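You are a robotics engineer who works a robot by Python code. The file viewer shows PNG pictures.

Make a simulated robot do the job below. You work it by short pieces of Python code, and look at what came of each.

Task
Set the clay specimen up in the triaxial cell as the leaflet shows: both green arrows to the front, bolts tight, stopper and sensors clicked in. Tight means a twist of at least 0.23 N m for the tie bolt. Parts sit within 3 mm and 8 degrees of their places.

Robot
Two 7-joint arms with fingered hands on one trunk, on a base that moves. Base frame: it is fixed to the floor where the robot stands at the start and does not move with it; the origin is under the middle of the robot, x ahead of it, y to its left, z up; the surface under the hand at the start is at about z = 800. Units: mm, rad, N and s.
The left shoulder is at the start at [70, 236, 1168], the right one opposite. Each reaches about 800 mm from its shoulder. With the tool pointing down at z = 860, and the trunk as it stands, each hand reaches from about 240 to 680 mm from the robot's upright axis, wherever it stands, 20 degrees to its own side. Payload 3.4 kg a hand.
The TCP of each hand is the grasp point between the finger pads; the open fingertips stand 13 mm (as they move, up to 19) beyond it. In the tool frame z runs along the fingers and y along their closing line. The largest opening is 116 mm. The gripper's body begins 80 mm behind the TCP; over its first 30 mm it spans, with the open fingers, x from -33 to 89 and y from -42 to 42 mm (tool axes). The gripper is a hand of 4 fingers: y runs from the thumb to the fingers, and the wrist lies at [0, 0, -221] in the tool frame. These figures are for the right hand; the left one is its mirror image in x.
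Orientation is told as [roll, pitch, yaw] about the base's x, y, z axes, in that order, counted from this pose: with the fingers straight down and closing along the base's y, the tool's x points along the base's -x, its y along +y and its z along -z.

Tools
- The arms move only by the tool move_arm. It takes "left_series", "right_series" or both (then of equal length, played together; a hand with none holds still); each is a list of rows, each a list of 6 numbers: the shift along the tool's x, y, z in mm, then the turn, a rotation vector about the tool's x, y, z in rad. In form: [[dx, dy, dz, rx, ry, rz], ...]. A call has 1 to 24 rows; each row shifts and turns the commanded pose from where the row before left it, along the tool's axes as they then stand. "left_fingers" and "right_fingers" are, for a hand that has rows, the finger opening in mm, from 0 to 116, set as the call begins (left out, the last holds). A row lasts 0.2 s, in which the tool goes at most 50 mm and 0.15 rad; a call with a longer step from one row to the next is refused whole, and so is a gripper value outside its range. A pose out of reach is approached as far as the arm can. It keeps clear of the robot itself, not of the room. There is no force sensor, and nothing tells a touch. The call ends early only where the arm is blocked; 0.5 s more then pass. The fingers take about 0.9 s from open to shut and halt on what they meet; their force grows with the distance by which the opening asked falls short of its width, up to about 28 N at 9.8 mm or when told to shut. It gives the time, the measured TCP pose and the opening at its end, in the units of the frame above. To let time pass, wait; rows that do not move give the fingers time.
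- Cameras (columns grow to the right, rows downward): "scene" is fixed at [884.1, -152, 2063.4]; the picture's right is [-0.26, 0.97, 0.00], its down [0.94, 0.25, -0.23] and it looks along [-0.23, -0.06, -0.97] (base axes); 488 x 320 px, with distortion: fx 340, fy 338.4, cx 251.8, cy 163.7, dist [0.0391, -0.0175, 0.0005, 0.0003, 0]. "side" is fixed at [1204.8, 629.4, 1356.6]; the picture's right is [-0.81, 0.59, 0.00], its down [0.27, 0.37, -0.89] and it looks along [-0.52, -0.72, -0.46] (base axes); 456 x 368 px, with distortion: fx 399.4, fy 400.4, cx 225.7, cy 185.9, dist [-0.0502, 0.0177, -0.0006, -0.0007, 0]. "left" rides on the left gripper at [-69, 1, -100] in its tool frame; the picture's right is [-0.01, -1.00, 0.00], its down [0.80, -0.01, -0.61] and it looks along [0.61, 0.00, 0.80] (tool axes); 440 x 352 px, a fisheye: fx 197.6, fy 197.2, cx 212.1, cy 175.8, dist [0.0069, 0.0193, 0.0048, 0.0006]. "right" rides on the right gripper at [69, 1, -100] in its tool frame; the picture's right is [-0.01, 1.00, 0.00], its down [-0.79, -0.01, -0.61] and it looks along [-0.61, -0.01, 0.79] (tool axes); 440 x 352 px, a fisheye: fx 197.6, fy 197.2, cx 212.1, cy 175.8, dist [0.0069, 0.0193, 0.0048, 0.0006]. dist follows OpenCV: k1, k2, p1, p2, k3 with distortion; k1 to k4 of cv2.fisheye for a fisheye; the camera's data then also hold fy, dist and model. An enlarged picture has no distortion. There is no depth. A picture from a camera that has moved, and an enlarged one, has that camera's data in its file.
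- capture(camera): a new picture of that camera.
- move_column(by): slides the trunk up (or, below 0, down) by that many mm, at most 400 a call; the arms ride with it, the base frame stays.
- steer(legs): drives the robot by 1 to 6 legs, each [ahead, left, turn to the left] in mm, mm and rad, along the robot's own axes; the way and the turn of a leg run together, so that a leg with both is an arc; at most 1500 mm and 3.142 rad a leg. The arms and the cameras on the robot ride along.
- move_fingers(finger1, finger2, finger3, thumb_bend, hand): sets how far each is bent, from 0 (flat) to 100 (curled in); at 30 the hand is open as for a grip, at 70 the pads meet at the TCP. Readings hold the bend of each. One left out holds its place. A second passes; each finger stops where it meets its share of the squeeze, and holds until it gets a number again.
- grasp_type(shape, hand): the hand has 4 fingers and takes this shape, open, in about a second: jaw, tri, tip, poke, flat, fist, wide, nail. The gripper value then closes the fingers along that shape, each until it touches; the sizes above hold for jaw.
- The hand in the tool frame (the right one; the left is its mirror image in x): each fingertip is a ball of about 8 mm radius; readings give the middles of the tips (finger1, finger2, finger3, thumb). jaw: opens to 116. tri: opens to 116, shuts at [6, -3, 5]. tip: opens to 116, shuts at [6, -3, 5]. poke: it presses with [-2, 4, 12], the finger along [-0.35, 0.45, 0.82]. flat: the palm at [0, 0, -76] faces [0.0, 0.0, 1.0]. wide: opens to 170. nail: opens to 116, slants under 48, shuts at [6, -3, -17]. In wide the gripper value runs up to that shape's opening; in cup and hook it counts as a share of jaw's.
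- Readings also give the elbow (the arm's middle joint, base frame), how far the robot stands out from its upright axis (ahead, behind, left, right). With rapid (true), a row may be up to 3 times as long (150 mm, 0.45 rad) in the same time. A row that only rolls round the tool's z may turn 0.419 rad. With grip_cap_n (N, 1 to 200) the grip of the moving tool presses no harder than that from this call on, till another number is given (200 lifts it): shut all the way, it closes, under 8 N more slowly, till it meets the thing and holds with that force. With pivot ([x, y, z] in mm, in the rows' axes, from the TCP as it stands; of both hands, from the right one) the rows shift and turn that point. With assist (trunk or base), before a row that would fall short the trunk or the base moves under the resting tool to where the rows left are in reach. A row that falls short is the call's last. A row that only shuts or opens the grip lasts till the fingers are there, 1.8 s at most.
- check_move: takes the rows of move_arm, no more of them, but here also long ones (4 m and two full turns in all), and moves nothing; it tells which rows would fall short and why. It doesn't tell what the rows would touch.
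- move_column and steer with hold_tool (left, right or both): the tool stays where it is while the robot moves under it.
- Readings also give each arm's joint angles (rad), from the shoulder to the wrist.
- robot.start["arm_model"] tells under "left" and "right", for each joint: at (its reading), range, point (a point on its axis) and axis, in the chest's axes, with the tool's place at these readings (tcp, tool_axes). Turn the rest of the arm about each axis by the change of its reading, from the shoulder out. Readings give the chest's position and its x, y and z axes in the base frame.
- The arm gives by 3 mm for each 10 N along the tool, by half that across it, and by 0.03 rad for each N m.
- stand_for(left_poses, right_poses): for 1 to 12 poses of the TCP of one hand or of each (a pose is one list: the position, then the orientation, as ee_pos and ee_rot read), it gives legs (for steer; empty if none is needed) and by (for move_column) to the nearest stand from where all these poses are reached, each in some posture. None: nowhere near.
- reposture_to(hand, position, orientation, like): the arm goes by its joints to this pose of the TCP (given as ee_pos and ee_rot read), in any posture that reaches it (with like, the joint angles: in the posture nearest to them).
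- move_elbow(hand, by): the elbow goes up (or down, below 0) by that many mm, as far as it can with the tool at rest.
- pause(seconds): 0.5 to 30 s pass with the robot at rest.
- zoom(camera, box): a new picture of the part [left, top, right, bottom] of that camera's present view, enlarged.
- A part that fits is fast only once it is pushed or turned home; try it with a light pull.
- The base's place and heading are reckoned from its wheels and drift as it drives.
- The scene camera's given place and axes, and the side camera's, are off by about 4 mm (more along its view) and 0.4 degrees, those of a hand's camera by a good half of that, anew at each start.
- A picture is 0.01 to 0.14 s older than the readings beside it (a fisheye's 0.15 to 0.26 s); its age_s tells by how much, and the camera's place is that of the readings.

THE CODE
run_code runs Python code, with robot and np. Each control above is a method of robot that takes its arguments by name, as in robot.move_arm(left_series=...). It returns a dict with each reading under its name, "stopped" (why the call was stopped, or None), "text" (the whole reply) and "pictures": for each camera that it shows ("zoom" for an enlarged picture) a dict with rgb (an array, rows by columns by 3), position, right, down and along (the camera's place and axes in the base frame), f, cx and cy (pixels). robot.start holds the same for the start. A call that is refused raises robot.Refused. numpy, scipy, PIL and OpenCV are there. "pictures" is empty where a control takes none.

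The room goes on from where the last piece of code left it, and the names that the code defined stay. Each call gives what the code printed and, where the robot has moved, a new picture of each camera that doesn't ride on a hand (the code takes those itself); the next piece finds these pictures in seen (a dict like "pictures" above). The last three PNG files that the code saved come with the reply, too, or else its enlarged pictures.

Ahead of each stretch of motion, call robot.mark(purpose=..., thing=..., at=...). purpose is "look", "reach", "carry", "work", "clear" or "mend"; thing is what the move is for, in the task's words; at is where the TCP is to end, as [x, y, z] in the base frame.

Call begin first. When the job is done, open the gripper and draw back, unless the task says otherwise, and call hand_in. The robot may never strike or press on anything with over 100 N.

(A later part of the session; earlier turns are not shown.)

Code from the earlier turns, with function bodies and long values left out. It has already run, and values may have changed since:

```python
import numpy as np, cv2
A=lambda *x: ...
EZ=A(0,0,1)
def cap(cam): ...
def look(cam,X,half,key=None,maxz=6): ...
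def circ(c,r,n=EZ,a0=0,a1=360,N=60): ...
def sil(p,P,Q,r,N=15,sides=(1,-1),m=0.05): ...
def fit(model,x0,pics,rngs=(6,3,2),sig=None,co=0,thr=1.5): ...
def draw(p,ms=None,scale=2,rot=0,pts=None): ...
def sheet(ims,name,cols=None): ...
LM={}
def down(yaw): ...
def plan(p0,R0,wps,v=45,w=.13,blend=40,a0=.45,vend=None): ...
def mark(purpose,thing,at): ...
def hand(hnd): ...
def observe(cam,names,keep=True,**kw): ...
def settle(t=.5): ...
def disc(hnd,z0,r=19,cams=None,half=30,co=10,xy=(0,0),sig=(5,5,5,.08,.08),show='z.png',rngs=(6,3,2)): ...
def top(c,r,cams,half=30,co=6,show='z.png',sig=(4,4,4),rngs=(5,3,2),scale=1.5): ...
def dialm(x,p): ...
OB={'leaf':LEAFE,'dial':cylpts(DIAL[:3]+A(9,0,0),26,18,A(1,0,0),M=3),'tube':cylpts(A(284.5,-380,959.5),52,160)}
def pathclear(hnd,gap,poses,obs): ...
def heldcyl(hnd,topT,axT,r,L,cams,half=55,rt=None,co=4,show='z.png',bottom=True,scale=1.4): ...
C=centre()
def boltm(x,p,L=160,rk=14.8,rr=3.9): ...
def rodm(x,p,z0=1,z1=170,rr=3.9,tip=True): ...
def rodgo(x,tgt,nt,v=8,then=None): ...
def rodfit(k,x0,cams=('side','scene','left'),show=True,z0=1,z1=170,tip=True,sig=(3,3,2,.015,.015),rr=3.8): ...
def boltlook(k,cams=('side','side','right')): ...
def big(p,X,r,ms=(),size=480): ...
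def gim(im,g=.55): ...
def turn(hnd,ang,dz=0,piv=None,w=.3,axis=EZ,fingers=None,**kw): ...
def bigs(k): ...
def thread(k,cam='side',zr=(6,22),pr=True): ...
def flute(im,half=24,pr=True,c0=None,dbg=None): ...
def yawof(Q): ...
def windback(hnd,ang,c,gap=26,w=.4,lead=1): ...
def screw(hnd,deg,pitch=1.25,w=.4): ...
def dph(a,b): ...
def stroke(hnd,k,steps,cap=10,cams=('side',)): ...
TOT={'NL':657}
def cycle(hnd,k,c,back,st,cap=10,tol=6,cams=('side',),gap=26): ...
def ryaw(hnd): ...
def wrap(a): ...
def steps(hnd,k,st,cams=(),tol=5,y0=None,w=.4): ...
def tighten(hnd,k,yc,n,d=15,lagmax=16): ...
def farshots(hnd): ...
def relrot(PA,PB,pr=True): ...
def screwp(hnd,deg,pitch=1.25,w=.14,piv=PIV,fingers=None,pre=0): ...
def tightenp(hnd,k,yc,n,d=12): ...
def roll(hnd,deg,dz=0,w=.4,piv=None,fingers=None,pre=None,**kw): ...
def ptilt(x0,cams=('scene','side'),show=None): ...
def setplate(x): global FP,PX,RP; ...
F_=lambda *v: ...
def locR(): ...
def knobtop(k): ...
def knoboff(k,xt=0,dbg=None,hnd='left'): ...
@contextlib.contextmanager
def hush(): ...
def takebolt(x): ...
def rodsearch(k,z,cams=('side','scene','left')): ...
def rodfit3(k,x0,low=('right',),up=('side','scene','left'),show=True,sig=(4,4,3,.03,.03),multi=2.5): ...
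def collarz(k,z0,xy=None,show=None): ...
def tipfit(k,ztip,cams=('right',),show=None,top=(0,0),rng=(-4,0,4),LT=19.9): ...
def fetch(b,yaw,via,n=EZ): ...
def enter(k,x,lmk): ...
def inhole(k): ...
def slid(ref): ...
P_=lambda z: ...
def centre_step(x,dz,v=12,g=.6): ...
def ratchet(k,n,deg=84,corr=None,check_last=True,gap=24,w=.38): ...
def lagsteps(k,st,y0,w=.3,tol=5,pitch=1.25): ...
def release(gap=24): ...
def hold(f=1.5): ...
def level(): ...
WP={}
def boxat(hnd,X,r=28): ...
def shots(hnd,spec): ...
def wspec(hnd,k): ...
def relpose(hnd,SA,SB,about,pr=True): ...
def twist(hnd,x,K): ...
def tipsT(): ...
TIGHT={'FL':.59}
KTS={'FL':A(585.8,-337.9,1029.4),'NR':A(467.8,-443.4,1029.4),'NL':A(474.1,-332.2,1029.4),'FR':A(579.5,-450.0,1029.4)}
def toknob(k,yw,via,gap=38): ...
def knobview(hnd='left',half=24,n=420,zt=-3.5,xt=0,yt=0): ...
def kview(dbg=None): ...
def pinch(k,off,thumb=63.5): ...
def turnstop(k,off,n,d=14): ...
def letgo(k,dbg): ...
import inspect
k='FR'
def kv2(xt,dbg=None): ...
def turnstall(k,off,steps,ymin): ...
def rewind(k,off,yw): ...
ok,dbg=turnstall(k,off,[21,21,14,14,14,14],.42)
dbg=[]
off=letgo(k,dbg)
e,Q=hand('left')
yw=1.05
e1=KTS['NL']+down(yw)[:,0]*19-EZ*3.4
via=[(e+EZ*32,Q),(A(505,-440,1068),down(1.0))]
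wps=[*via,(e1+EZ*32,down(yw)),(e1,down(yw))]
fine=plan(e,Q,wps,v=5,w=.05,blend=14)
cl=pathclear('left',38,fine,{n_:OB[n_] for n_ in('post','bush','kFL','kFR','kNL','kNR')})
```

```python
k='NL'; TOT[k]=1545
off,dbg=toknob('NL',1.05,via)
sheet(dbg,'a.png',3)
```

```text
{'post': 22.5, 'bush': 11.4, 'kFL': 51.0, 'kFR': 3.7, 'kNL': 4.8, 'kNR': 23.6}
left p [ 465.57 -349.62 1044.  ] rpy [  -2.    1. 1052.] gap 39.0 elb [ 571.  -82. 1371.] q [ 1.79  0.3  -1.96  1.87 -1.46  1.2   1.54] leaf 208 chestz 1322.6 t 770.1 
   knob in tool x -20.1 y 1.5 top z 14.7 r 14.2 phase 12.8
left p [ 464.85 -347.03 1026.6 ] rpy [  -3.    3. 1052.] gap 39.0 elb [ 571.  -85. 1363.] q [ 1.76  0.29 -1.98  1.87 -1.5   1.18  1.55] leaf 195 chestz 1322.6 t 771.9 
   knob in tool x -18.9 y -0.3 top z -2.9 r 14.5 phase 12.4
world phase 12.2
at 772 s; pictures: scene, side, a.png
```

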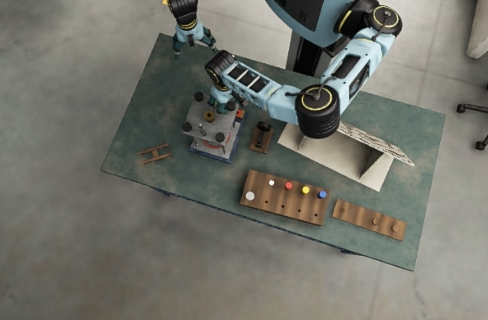

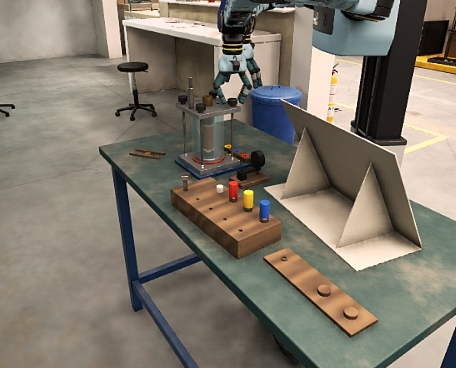

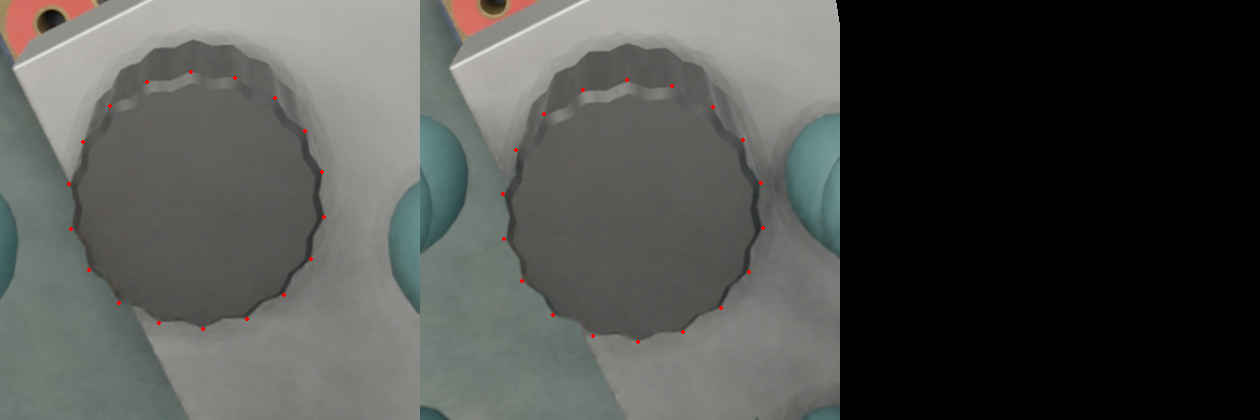

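```python
mark('work','tie bolt',KTS[k]+down(-1.8)[:,0]*19-EZ*3.4)
pinch(k,off,thumb=80)
ok,dbg=turnstall(k,off,[40,40,28,21,21,14,14,14,14],-2.6); print(ok)
sheet(dbg[-8:],'a.png',4); level()
```

```text
[[-18.8, 23.3, 5.5], [19.3, 28.3, 5.0], [19.4, -26.8, 5.1], [-18.3, -15.8, 5.2]] [59.0, 57.0, 57.0, 65.0]
  turn mrad [1.38 0.87 4.9 ] shift mm [-3.89  1.76  0.17] far 121 0.35 near 35 0.47
  side force [ 2.7 28.3]
  step 1 slip 1.0 of 39.8 knob total 39 drift -0.5 yaw 0.346 [23.2, 28.3, -26.8, -15.8]
  step 2 slip 11.2 of 39.9 knob total 67 drift 1.4 yaw -0.350 [23.2, 28.3, -26.8, -16.6]
  step 3 slip 17.1 of 28.0 knob total 78 drift 4.1 yaw -0.838 [23.2, 28.3, -26.8, -14.9]
True
  plate z 1005.13 tilt [1.6 0.2] 0.77
at 782 s; pictures: scene, side, a.png
```

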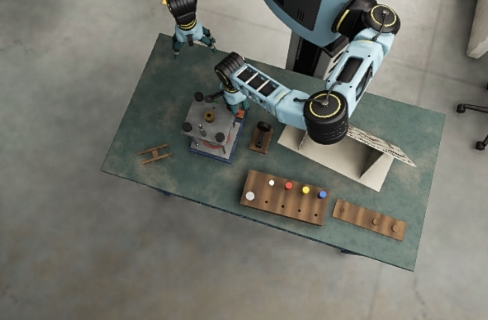

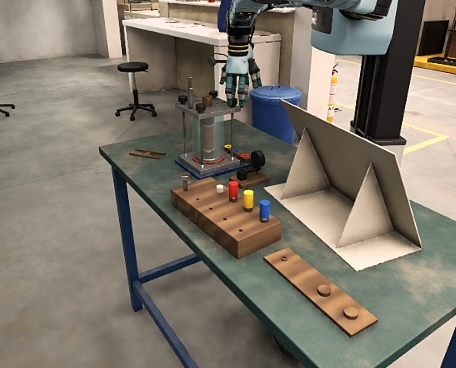

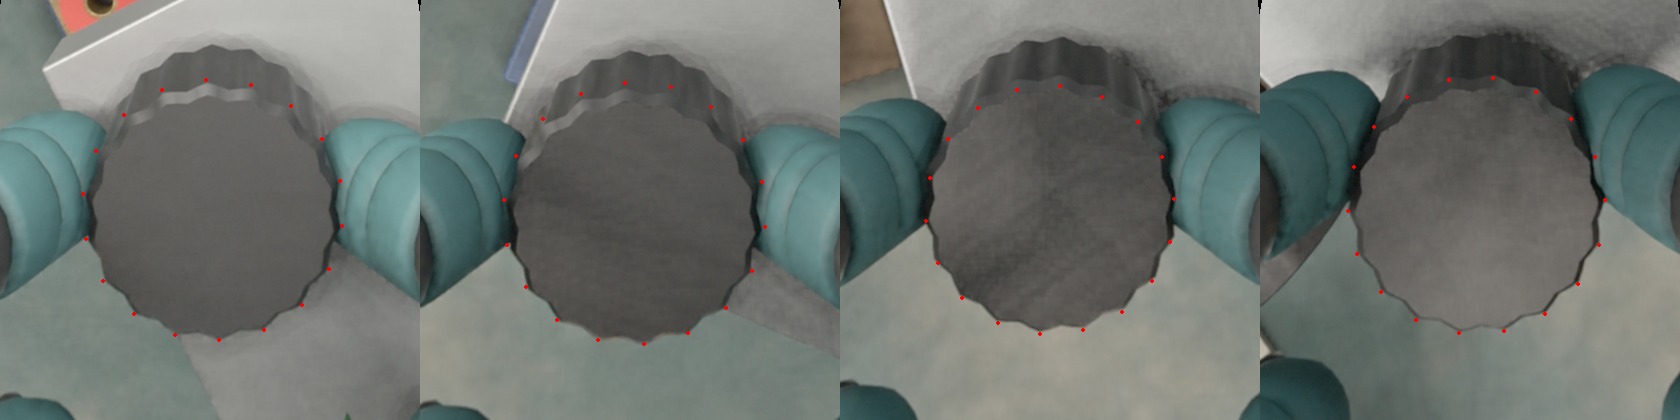

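```python
dbg=[]; off=letgo(k,dbg); level(); print(TIGHT,WP)
p=look('side',A(*C[:2],930),150); p2=look('side',A(*C[:2],1010),85)
sheet([gim(p),gim(p2)],'a.png',2)
```

```text
turn mrad [4.76 0.27 0.83] shift mm [-0.09  7.08 -0.31] far 90 0.73 near 0 -1.00
  wrist -0.03 N m, side force [35.3 31.3] N (tool), on the knob 0.62 N m
   knob in tool x -18.6 y -0.1 top z -1.8 r 14.5 phase 3.1
  world phase 15.1, before 12.2
  plate z 1005.30 tilt [0.8 0. ] 0.79
{'FL': 0.59, 'NR': np.float64(0.43412403277411127), 'FR': np.float64(0.5542340790883977), 'NL': np.float64(0.6238540404297269)} {'FL': np.float64(11.926348578066694), 'NR': np.float64(1.9075610190125332), 'FR': np.float64(14.530691237879253), 'NL': np.float64(15.126532889479634)}
Traceback (most recent call last):
  File "code210", line 3, in <module>
    sheet([gim(p),gim(p2)],'a.png',2)
           ~~~^^^
  File "code112", line 10, in gim
    def gim(im,g=.55): return Image.fromarray((255*(np.clip(im,0,255)/255)**g).astype(np.uint8))
                                                    ~~~~~~~^^^^^^^^^^
TypeError: '>=' not supported between instances of 'dict' and 'int'
at 784 s; pictures: scene, side, 2628_zoom.png, 2629_zoom.png, 2630_zoom.png
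```

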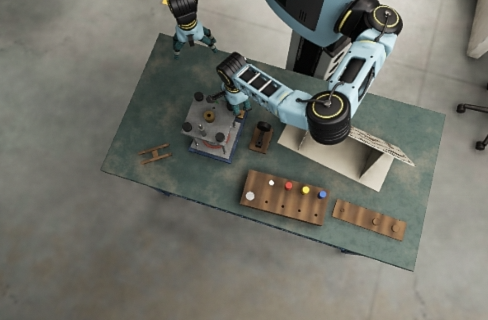

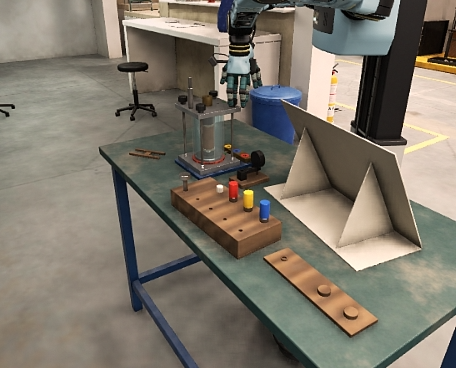

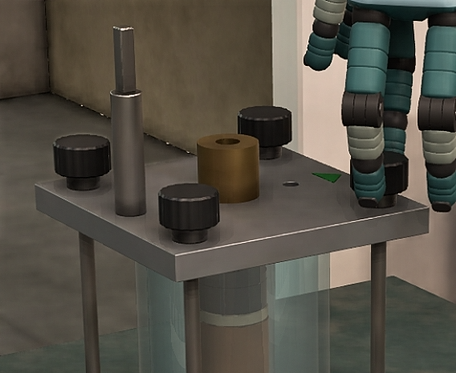

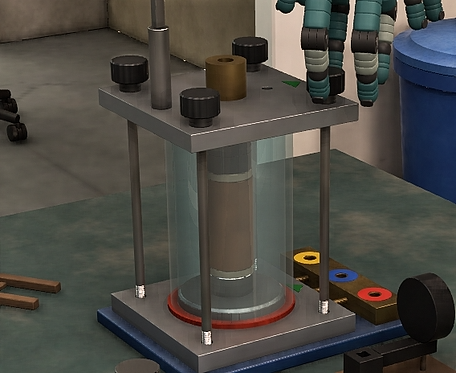

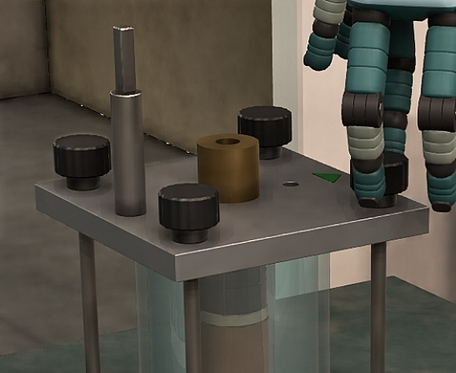

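```python
e,Q=hand('left'); k='FL'; yw=-.65
e1=KTS[k]+down(yw)[:,0]*19-EZ*3.4
via=[(e+EZ*32,Q)]
wps=[*via,(e1+EZ*32,down(yw)),(e1,down(yw))]
fine=plan(e,Q,wps,v=5,w=.05,blend=14); cl=pathclear('left',38,fine,{n_:OB[n_] for n_ in('post','bush','kFL','kFR','kNL','kNR')}); print({a:b[0] for a,b in cl.items()})
print([(round(y,1),pathclear('left',38,[(KTS[k]+down(y)[:,0]*19-EZ*3.4,down(y))],{'post':OB['post']})['post'][0]) for y in np.arange(-.4,-2.8,-.2)])
assert min(v[0] for v in cl.values())>3
off,dbg=toknob(k,yw,via)
sheet(dbg,'a.png',3)
```

```text
{'post': 15.0, 'bush': 14.0, 'kFL': 4.5, 'kFR': 55.9, 'kNL': 4.2, 'kNR': 65.2}
[(np.float64(-0.4), 2.4), (np.float64(-0.6), 12.7), (np.float64(-0.8), 21.8), (np.float64(-1.0), 20.7), (np.float64(-1.2), 14.9), (np.float64(-1.4), 11.6), (np.float64(-1.6), 11.2), (np.float64(-1.8), 11.8), (np.float64(-2.0), 15.4), (np.float64(-2.2), 21.4), (np.float64(-2.4), 20.9), (np.float64(-2.6), 11.7)]
{'post': 15.0, 'bush': 14.0, 'kFL': 4.5, 'kFR': 55.9, 'kNL': 4.2, 'kNR': 65.2}
left p [ 573.14 -327.43 1045.  ] rpy [   3.    1. -651.] gap 37.6 elb [ 586.  -34. 1360.] q [ 1.75  0.48 -1.96  1.7  -1.45  1.25 -0.5 ] leaf 218 chestz 1325.3 t 785.8 
   knob in tool x -17.0 y -1.4 top z 15.6 r 14.5 phase 7.9
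left p [ 569.84 -325.85 1025.9 ] rpy [   3.    1. -651.] gap 37.6 elb [ 587.  -37. 1351.] q [ 1.72  0.47 -1.98  1.7  -1.48  1.22 -0.49] leaf 206 chestz 1325.3 t 788.1 
   knob in tool x -20.1 y -0.9 top z -3.5 r 13.9 phase 8.4
world phase 10.8
at 789 s; pictures: scene, side, a.png
```

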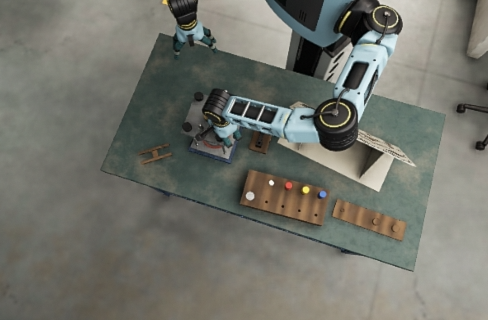

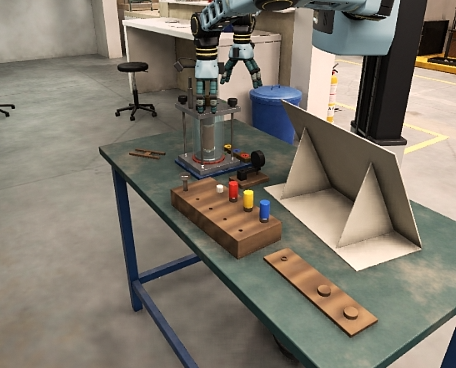

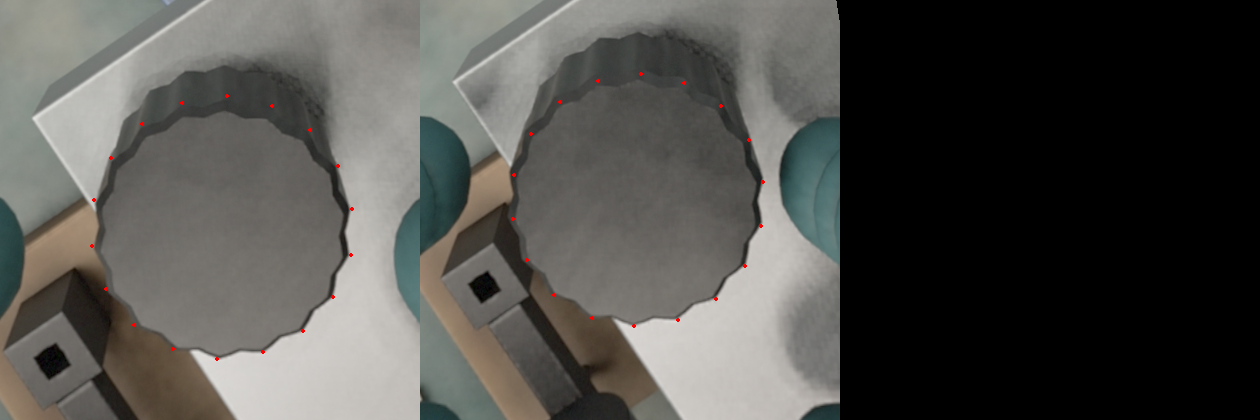

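```python
GP=[look('left',A(495,-222,850),75)]
mark('work','tie bolt',KTS[k]+down(-1.5)[:,0]*19-EZ*3.4)
pinch(k,off,thumb=80)
ok,dbg=turnstall(k,off,[14,14,14,14,14,14,14],-2.6); print(ok)
sheet(dbg[-8:],'a.png',4); level()
gim(GP[0]['rgb']).save('b.png')
```

```text
[[-18.6, 23.0, 4.8], [19.2, 27.6, 5.1], [18.6, -27.8, 5.0], [-19.2, -15.8, 5.0]] [60.0, 57.0, 56.0, 65.0]
  turn mrad [ 1.2  -1.1   6.06] shift mm [ 2.69  3.08 -0.14] far 93 0.93 near 10 16.82
  side force [-1.8 27.2]
  step 1 slip 13.2 of 13.3 knob total 0 drift -1.6 yaw -0.898 [23.0, 27.6, -27.8, -15.8]
  step 2 slip 14.5 of 14.0 knob total -0 drift 0.3 yaw -1.142 [23.0, 27.6, -27.8, -15.8]
True
  plate z 1004.99 tilt [  0.7 -10.5] 0.73
at 793 s; pictures: scene, side, a.png, b.png
```

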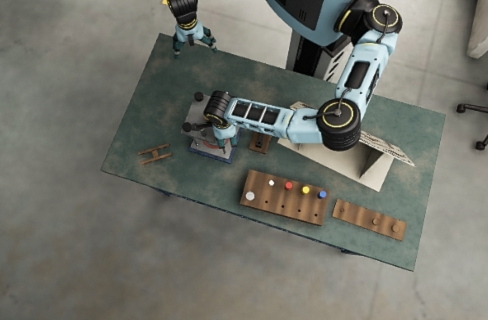

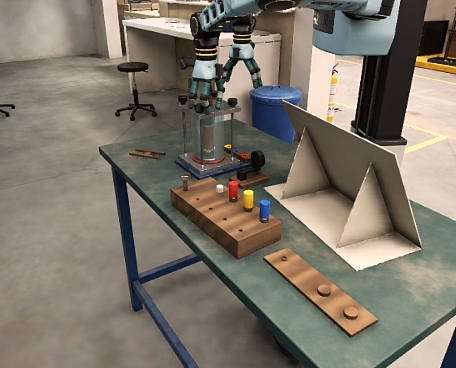

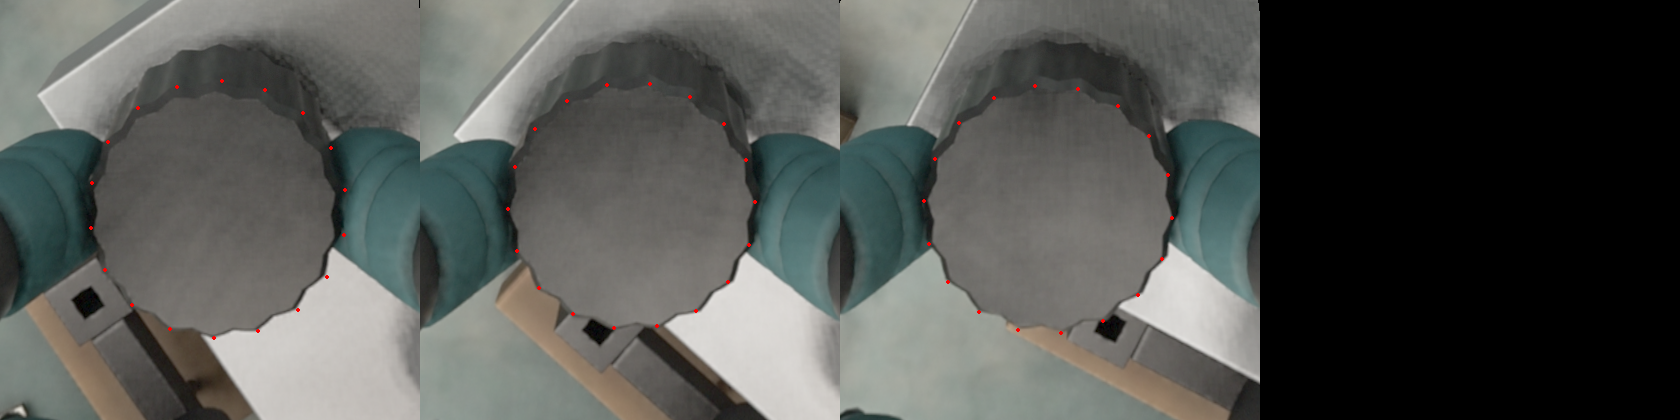

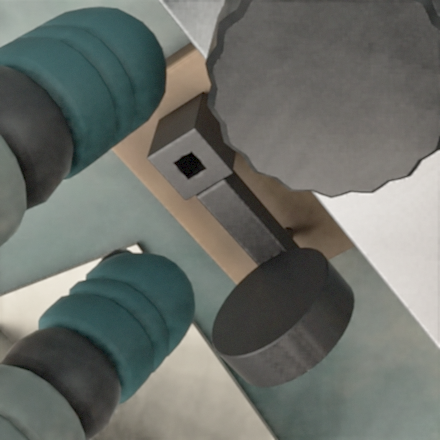

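```python
ok,dbg=turnstall(k,off,[14],-2.6)
off=letgo(k,dbg); level(); print(TIGHT,WP)
sheet(dbg[-8:],'a.png',4)
```

```text
step 1 slip 13.9 of 14.2 knob total 0 drift 1.7 yaw -1.389 [23.8, 27.6, -27.8, -16.2]
  turn mrad [ 0.93 -1.85  0.33] shift mm [ 3.93  2.9  -0.66] far 132 0.19 near 28 1.57
  wrist -0.01 N m, side force [14.1 29.3] N (tool), on the knob 0.58 N m
   knob in tool x -21.1 y -0.6 top z -4.0 r 14.5 phase 10.4
  world phase 10.9, before 10.8
  plate z 1005.20 tilt [ 0.2 -1.8] 0.74
{'FL': np.float64(0.5769185397913305), 'NR': np.float64(0.43412403277411127), 'FR': np.float64(0.5542340790883977), 'NL': np.float64(0.6238540404297269)} {'FL': np.float64(10.86899809290496), 'NR': np.float64(1.9075610190125332), 'FR': np.float64(14.530691237879253), 'NL': np.float64(15.126532889479634)}
at 796 s; pictures: scene, side, a.png
```

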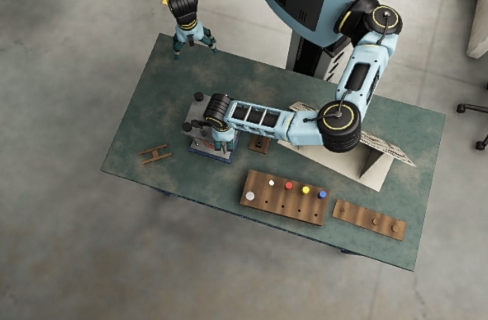

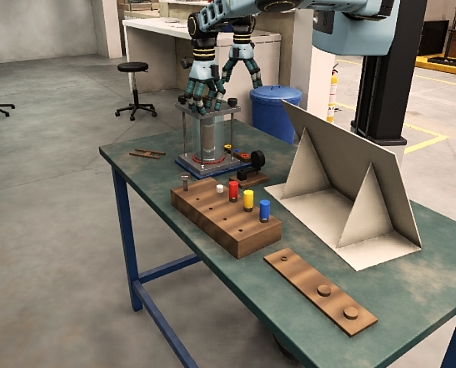

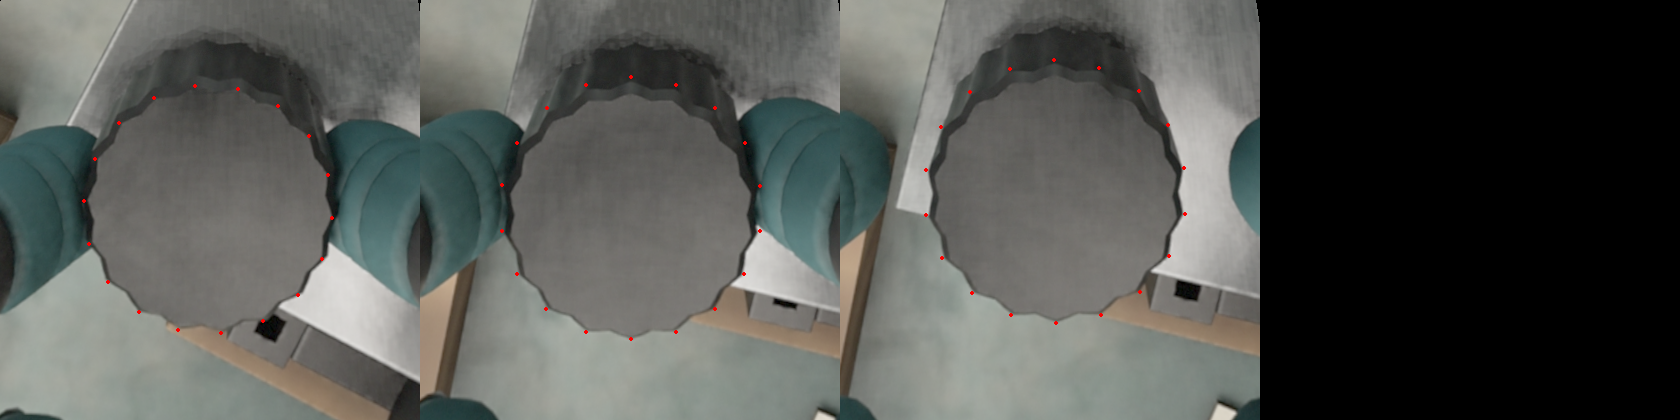

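```python
e,Q=hand('left'); k='NR'; yw=.3
e1=KTS[k]+down(yw)[:,0]*19-EZ*3.4
via=[(e+EZ*32,Q),(A(515,-335,1064),down(-.9))]
wps=[*via,(e1+EZ*32,down(yw)),(e1,down(yw))]
fine=plan(e,Q,wps,v=5,w=.05,blend=14); cl=pathclear('left',38,fine,{n_:OB[n_] for n_ in('post','bush','kFL','kFR','kNL','kNR')}); print({a:b[0] for a,b in cl.items()})
assert min(v[0] for v in cl.values())>2.5
w0=WP['NR']
off,dbg=toknob(k,yw,via)
sheet(dbg,'a.png',3)
```

```text
{'post': 12.9, 'bush': 16.2, 'kFL': 3.9, 'kFR': 73.0, 'kNL': 19.4, 'kNR': 4.7}
{'post': 12.9, 'bush': 16.2, 'kFL': 3.9, 'kFR': 73.0, 'kNL': 19.4, 'kNR': 4.7}
left p [ 449.51 -448.41 1045.7 ] rpy [ -4.   2. 300.] gap 37.3 elb [ 527. -164. 1358.] q [ 1.75 -0.04 -1.93  1.41 -1.33  1.24  0.67] leaf 217 chestz 1320.8 t 800.1 
   knob in tool x -19.1 y -0.4 top z 16.4 r 14.4 phase 8.6
left p [ 449.41 -447.81 1026.9 ] rpy [ -4.   2. 300.] gap 37.3 elb [ 526. -167. 1348.] q [ 1.71 -0.05 -1.95  1.4  -1.36  1.21  0.67] leaf 211 chestz 1320.8 t 801.7 
   knob in tool x -18.5 y -0.6 top z -2.6 r 14.3 phase 8.7
world phase 5.4
at 802 s; pictures: scene, side, a.png
```

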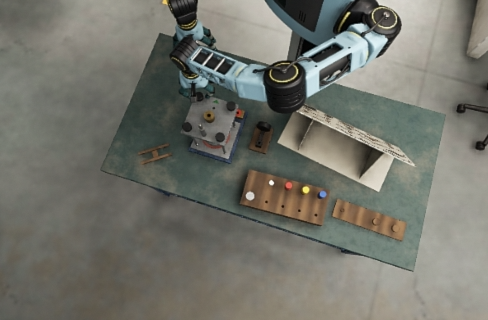

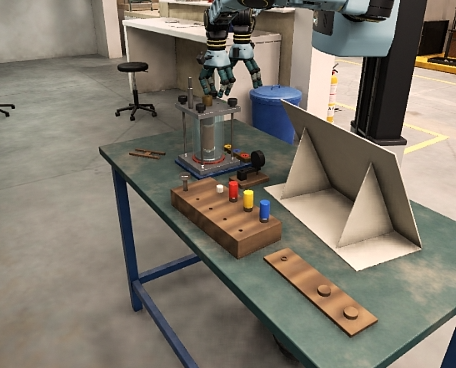

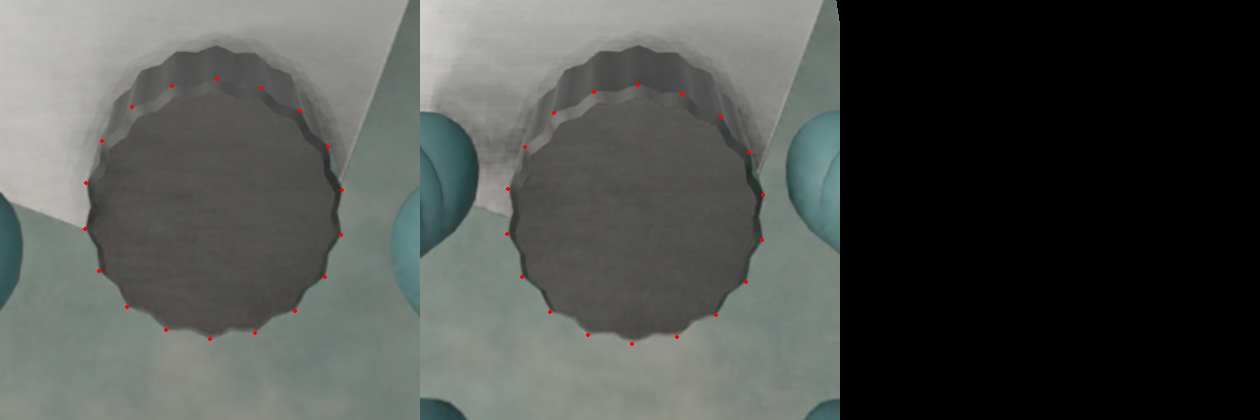

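```python
o=observe('right',['py','pb','pr'],name='o.png',tol=3,minq=.7); print({a:b[3].round(2) for a,b in o.items()})
mark('work','tie bolt',KTS[k]+down(-.5)[:,0]*19-EZ*3.4)
pinch(k,off,thumb=80)
ok,dbg=turnstall(k,off,[14,14],-1.05); print(ok)
sheet(dbg[-8:],'a.png',4)
```

```text
{'py': array([ 0.48, -0.44]), 'pb': array([ 0.41, -0.38]), 'pr': array([ 0.5 , -0.48])}
[[-19.0, 23.2, 5.1], [19.4, 27.3, 4.5], [19.1, -28.2, 4.7], [-19.3, -15.9, 4.7]] [59.0, 57.0, 56.0, 65.0]
  turn mrad [2.33 0.09 5.76] shift mm [-0.04  3.63  1.1 ] far 99 0.52 near 7 0.47
  side force [-6.9 23.2]
  step 1 slip 4.1 of 13.8 knob total 10 drift -0.3 yaw 0.048 [23.2, 27.3, -28.2, -15.9]
  step 2 slip 4.3 of 13.6 knob total 19 drift -0.1 yaw -0.190 [23.2, 27.3, -28.2, -16.2]
False
at 807 s; pictures: scene, side, o.png, a.png
```

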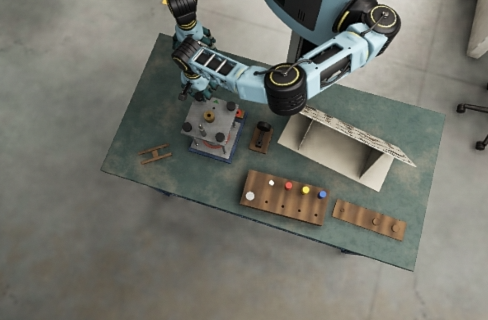

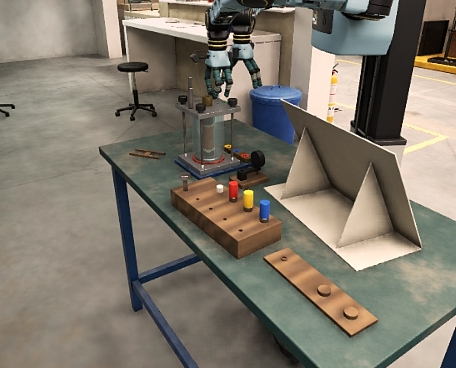

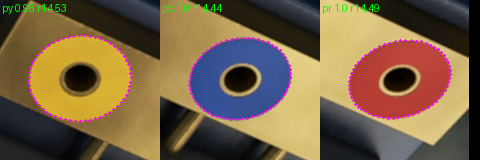

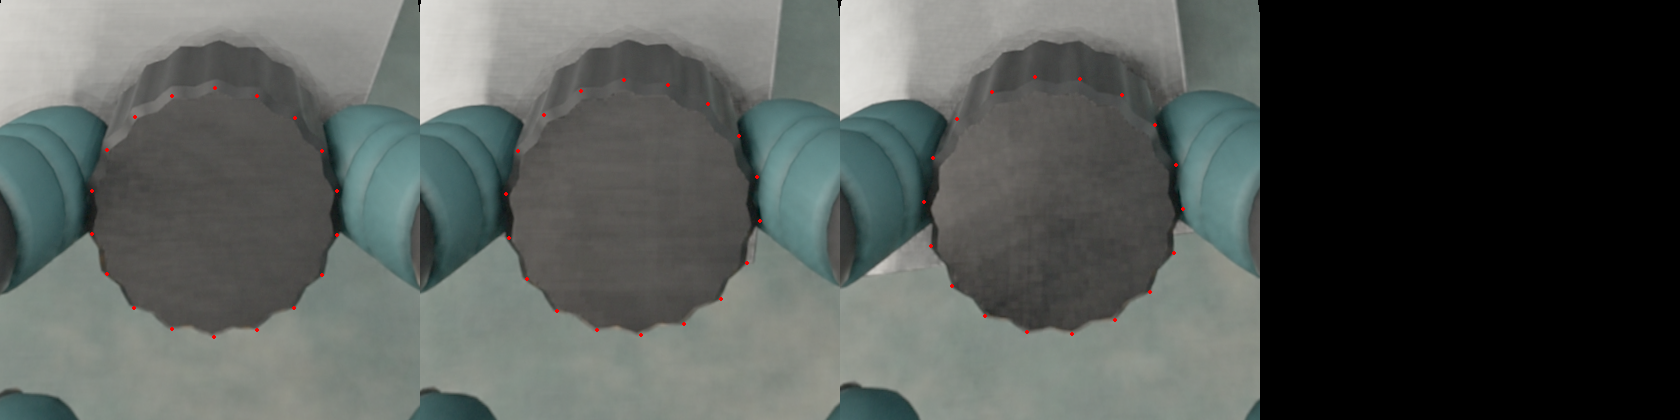

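```python
ok,dbg=turnstall(k,off,[14,14,14],-1.05); print(ok)
sheet(dbg[-8:],'a.png',4); level()
```

```text
step 1 slip 9.5 of 14.2 knob total 5 drift 2.6 yaw -0.438 [23.2, 27.3, -28.2, -16.2]
  step 2 slip 13.3 of 14.0 knob total 5 drift 4.7 yaw -0.683 [22.1, 27.3, -28.2, -14.7]
True
  plate z 1005.09 tilt [ 0.9 -0.5] 0.75
at 810 s; pictures: scene, side, a.png
```

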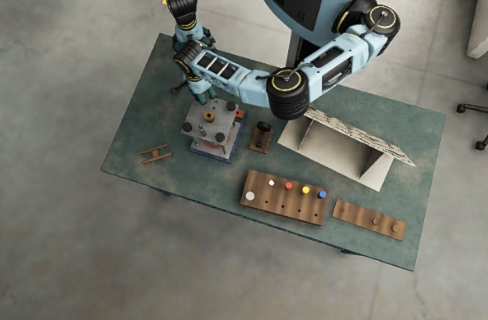

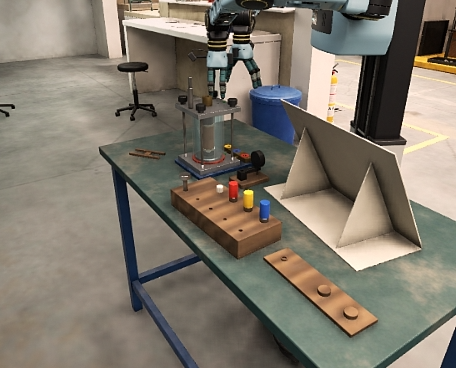

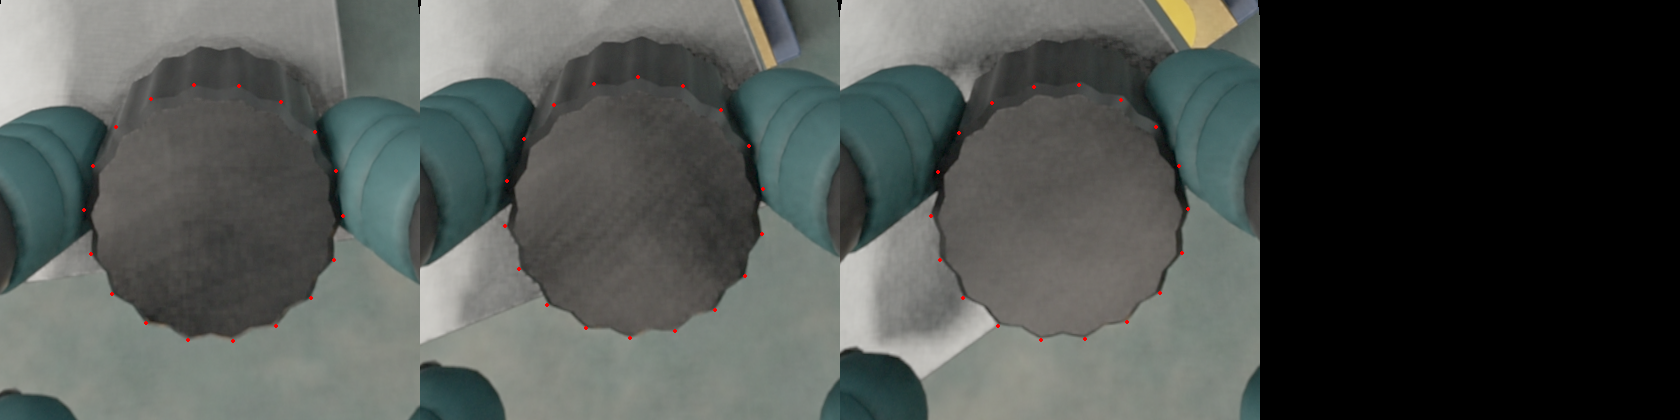

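```python
dbg=[]; off=letgo(k,dbg); level(); print(TIGHT,WP)
p=cap('left'); gim(p['rgb']).resize((880,704)).save('b.png')
```

```text
turn mrad [ 5.35  0.63 -3.27] shift mm [-1.32  6.16 -0.58] far 54 1.46 near 32 0.86
  wrist 0.11 N m, side force [32.7 26.3] N (tool), on the knob 0.59 N m
   knob in tool x -17.8 y -1.0 top z -2.8 r 14.5 phase 1.9
  world phase 2.6, before 5.4
  plate z 1005.26 tilt [ 0.5 -1. ] 0.77
{'FL': np.float64(0.5769185397913305), 'NR': np.float64(0.5946826869522098), 'FR': np.float64(0.5542340790883977), 'NL': np.float64(0.6238540404297269)} {'FL': np.float64(10.86899809290496), 'NR': np.float64(2.567837208441553), 'FR': np.float64(14.530691237879253), 'NL': np.float64(15.126532889479634)}
at 811 s; pictures: scene, side, b.png
```

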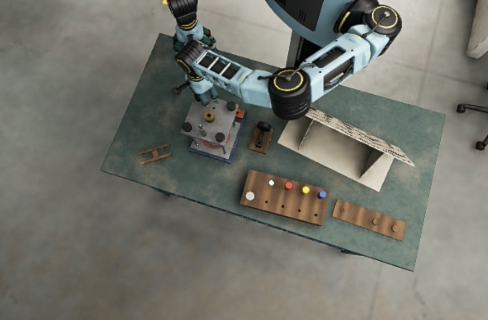

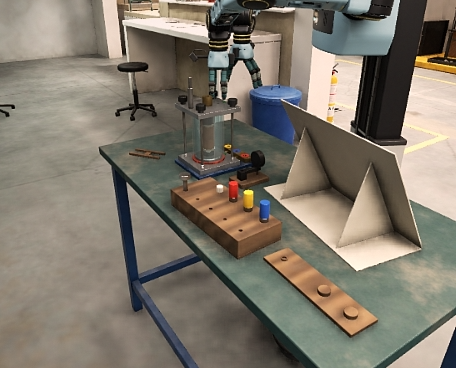

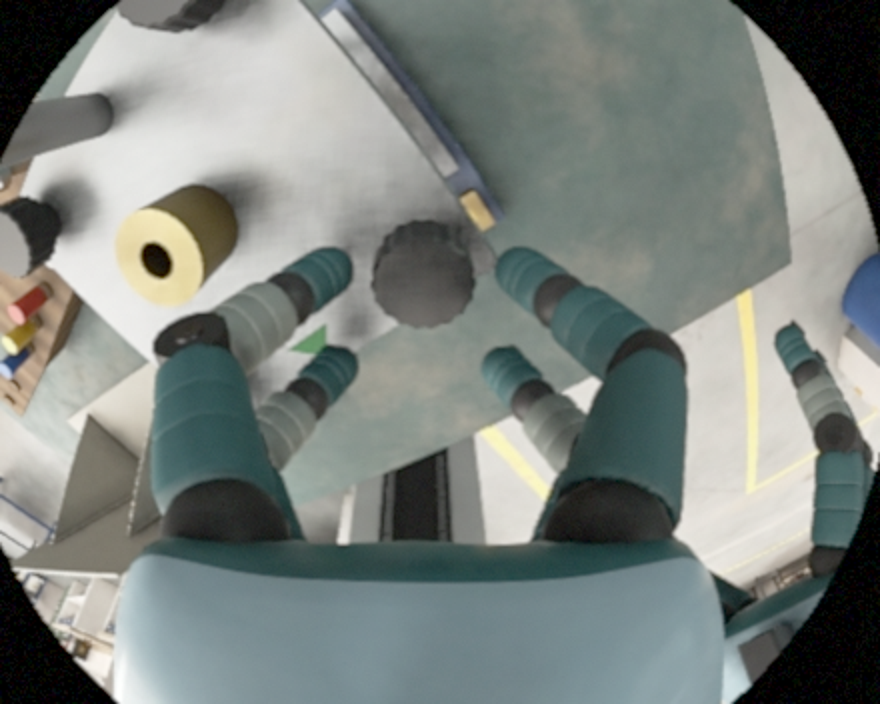

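```python
ims=[]
for n in ['stop','pist','red']:
    for c in ['side','scene']:
        p=look(c,LM[n]-EZ*12,45); ims.append(gim(p['rgb'],.7))
sheet(ims,'a.png',4)
print({n:LM[n].round(1) for n in ['stop','pist','red','yel','blu','vent','bush','py','pb','pr']})
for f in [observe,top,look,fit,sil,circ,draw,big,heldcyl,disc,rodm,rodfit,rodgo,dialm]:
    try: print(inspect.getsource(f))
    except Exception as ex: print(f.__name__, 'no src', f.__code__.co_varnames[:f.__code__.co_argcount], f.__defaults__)
```

```text
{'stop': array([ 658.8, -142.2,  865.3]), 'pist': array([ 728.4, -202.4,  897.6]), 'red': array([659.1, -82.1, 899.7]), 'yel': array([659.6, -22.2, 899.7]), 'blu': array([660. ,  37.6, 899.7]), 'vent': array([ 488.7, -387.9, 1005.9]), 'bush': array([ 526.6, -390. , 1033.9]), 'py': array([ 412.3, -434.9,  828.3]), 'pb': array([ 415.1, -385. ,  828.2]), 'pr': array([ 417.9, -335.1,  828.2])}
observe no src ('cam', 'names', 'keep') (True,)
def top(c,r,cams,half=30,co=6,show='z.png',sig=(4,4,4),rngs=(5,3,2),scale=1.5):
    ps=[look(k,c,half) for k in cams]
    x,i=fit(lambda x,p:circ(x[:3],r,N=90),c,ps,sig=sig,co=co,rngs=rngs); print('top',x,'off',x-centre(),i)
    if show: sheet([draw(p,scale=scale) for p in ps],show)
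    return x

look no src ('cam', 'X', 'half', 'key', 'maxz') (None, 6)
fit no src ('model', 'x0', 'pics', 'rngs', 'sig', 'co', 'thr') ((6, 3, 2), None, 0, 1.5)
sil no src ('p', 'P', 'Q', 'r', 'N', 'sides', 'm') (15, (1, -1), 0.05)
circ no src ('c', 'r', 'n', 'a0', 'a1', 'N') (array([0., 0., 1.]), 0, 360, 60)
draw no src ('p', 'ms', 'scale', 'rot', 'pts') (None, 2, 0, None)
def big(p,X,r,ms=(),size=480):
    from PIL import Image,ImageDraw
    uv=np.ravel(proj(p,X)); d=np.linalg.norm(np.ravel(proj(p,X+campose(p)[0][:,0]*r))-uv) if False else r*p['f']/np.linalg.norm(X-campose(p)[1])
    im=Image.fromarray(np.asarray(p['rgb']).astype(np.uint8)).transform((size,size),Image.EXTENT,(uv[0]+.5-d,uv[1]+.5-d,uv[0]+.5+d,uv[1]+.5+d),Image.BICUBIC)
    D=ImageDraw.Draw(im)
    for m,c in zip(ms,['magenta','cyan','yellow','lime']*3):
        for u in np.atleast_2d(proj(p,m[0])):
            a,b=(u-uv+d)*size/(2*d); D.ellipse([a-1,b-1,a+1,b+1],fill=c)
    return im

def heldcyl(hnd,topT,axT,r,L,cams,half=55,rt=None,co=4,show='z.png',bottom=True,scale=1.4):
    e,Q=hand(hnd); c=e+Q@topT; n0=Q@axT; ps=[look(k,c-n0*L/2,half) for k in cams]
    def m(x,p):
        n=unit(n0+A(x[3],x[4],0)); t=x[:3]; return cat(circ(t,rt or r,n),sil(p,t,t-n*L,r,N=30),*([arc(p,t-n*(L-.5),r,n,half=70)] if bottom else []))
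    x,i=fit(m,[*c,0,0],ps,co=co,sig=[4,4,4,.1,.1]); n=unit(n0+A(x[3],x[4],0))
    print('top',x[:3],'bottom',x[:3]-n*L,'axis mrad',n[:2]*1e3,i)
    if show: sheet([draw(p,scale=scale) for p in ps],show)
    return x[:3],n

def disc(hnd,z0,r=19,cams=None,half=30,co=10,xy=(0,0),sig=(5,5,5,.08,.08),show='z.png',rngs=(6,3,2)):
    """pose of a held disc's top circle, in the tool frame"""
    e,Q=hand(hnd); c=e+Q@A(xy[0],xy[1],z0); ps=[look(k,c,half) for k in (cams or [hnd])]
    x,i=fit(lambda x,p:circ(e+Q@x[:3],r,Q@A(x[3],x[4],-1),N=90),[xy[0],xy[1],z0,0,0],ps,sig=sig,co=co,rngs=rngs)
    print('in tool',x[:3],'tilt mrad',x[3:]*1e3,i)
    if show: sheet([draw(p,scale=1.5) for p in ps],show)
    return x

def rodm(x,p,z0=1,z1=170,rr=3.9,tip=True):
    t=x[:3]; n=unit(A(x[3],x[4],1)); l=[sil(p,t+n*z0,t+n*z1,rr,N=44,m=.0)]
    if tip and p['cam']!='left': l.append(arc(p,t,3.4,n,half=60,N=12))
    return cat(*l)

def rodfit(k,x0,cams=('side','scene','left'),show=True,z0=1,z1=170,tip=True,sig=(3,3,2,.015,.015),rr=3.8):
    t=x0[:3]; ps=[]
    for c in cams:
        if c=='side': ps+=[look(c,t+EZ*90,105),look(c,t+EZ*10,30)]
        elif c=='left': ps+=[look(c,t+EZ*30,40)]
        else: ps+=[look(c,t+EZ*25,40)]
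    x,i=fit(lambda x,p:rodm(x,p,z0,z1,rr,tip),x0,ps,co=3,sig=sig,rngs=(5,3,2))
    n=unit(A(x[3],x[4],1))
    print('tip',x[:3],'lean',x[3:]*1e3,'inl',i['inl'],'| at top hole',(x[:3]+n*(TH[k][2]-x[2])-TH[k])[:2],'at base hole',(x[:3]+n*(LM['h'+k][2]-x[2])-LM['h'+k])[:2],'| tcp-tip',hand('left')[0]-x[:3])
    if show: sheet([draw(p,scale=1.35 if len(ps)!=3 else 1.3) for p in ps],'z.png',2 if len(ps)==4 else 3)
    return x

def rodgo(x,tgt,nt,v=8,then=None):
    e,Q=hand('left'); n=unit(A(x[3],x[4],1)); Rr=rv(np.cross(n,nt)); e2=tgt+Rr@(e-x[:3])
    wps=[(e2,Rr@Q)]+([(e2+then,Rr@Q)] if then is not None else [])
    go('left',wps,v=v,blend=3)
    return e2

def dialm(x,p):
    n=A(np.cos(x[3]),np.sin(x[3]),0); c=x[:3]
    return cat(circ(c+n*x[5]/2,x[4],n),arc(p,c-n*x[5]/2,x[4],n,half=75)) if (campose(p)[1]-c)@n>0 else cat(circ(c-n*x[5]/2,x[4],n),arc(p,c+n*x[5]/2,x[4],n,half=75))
at 811 s; pictures: a.png
```

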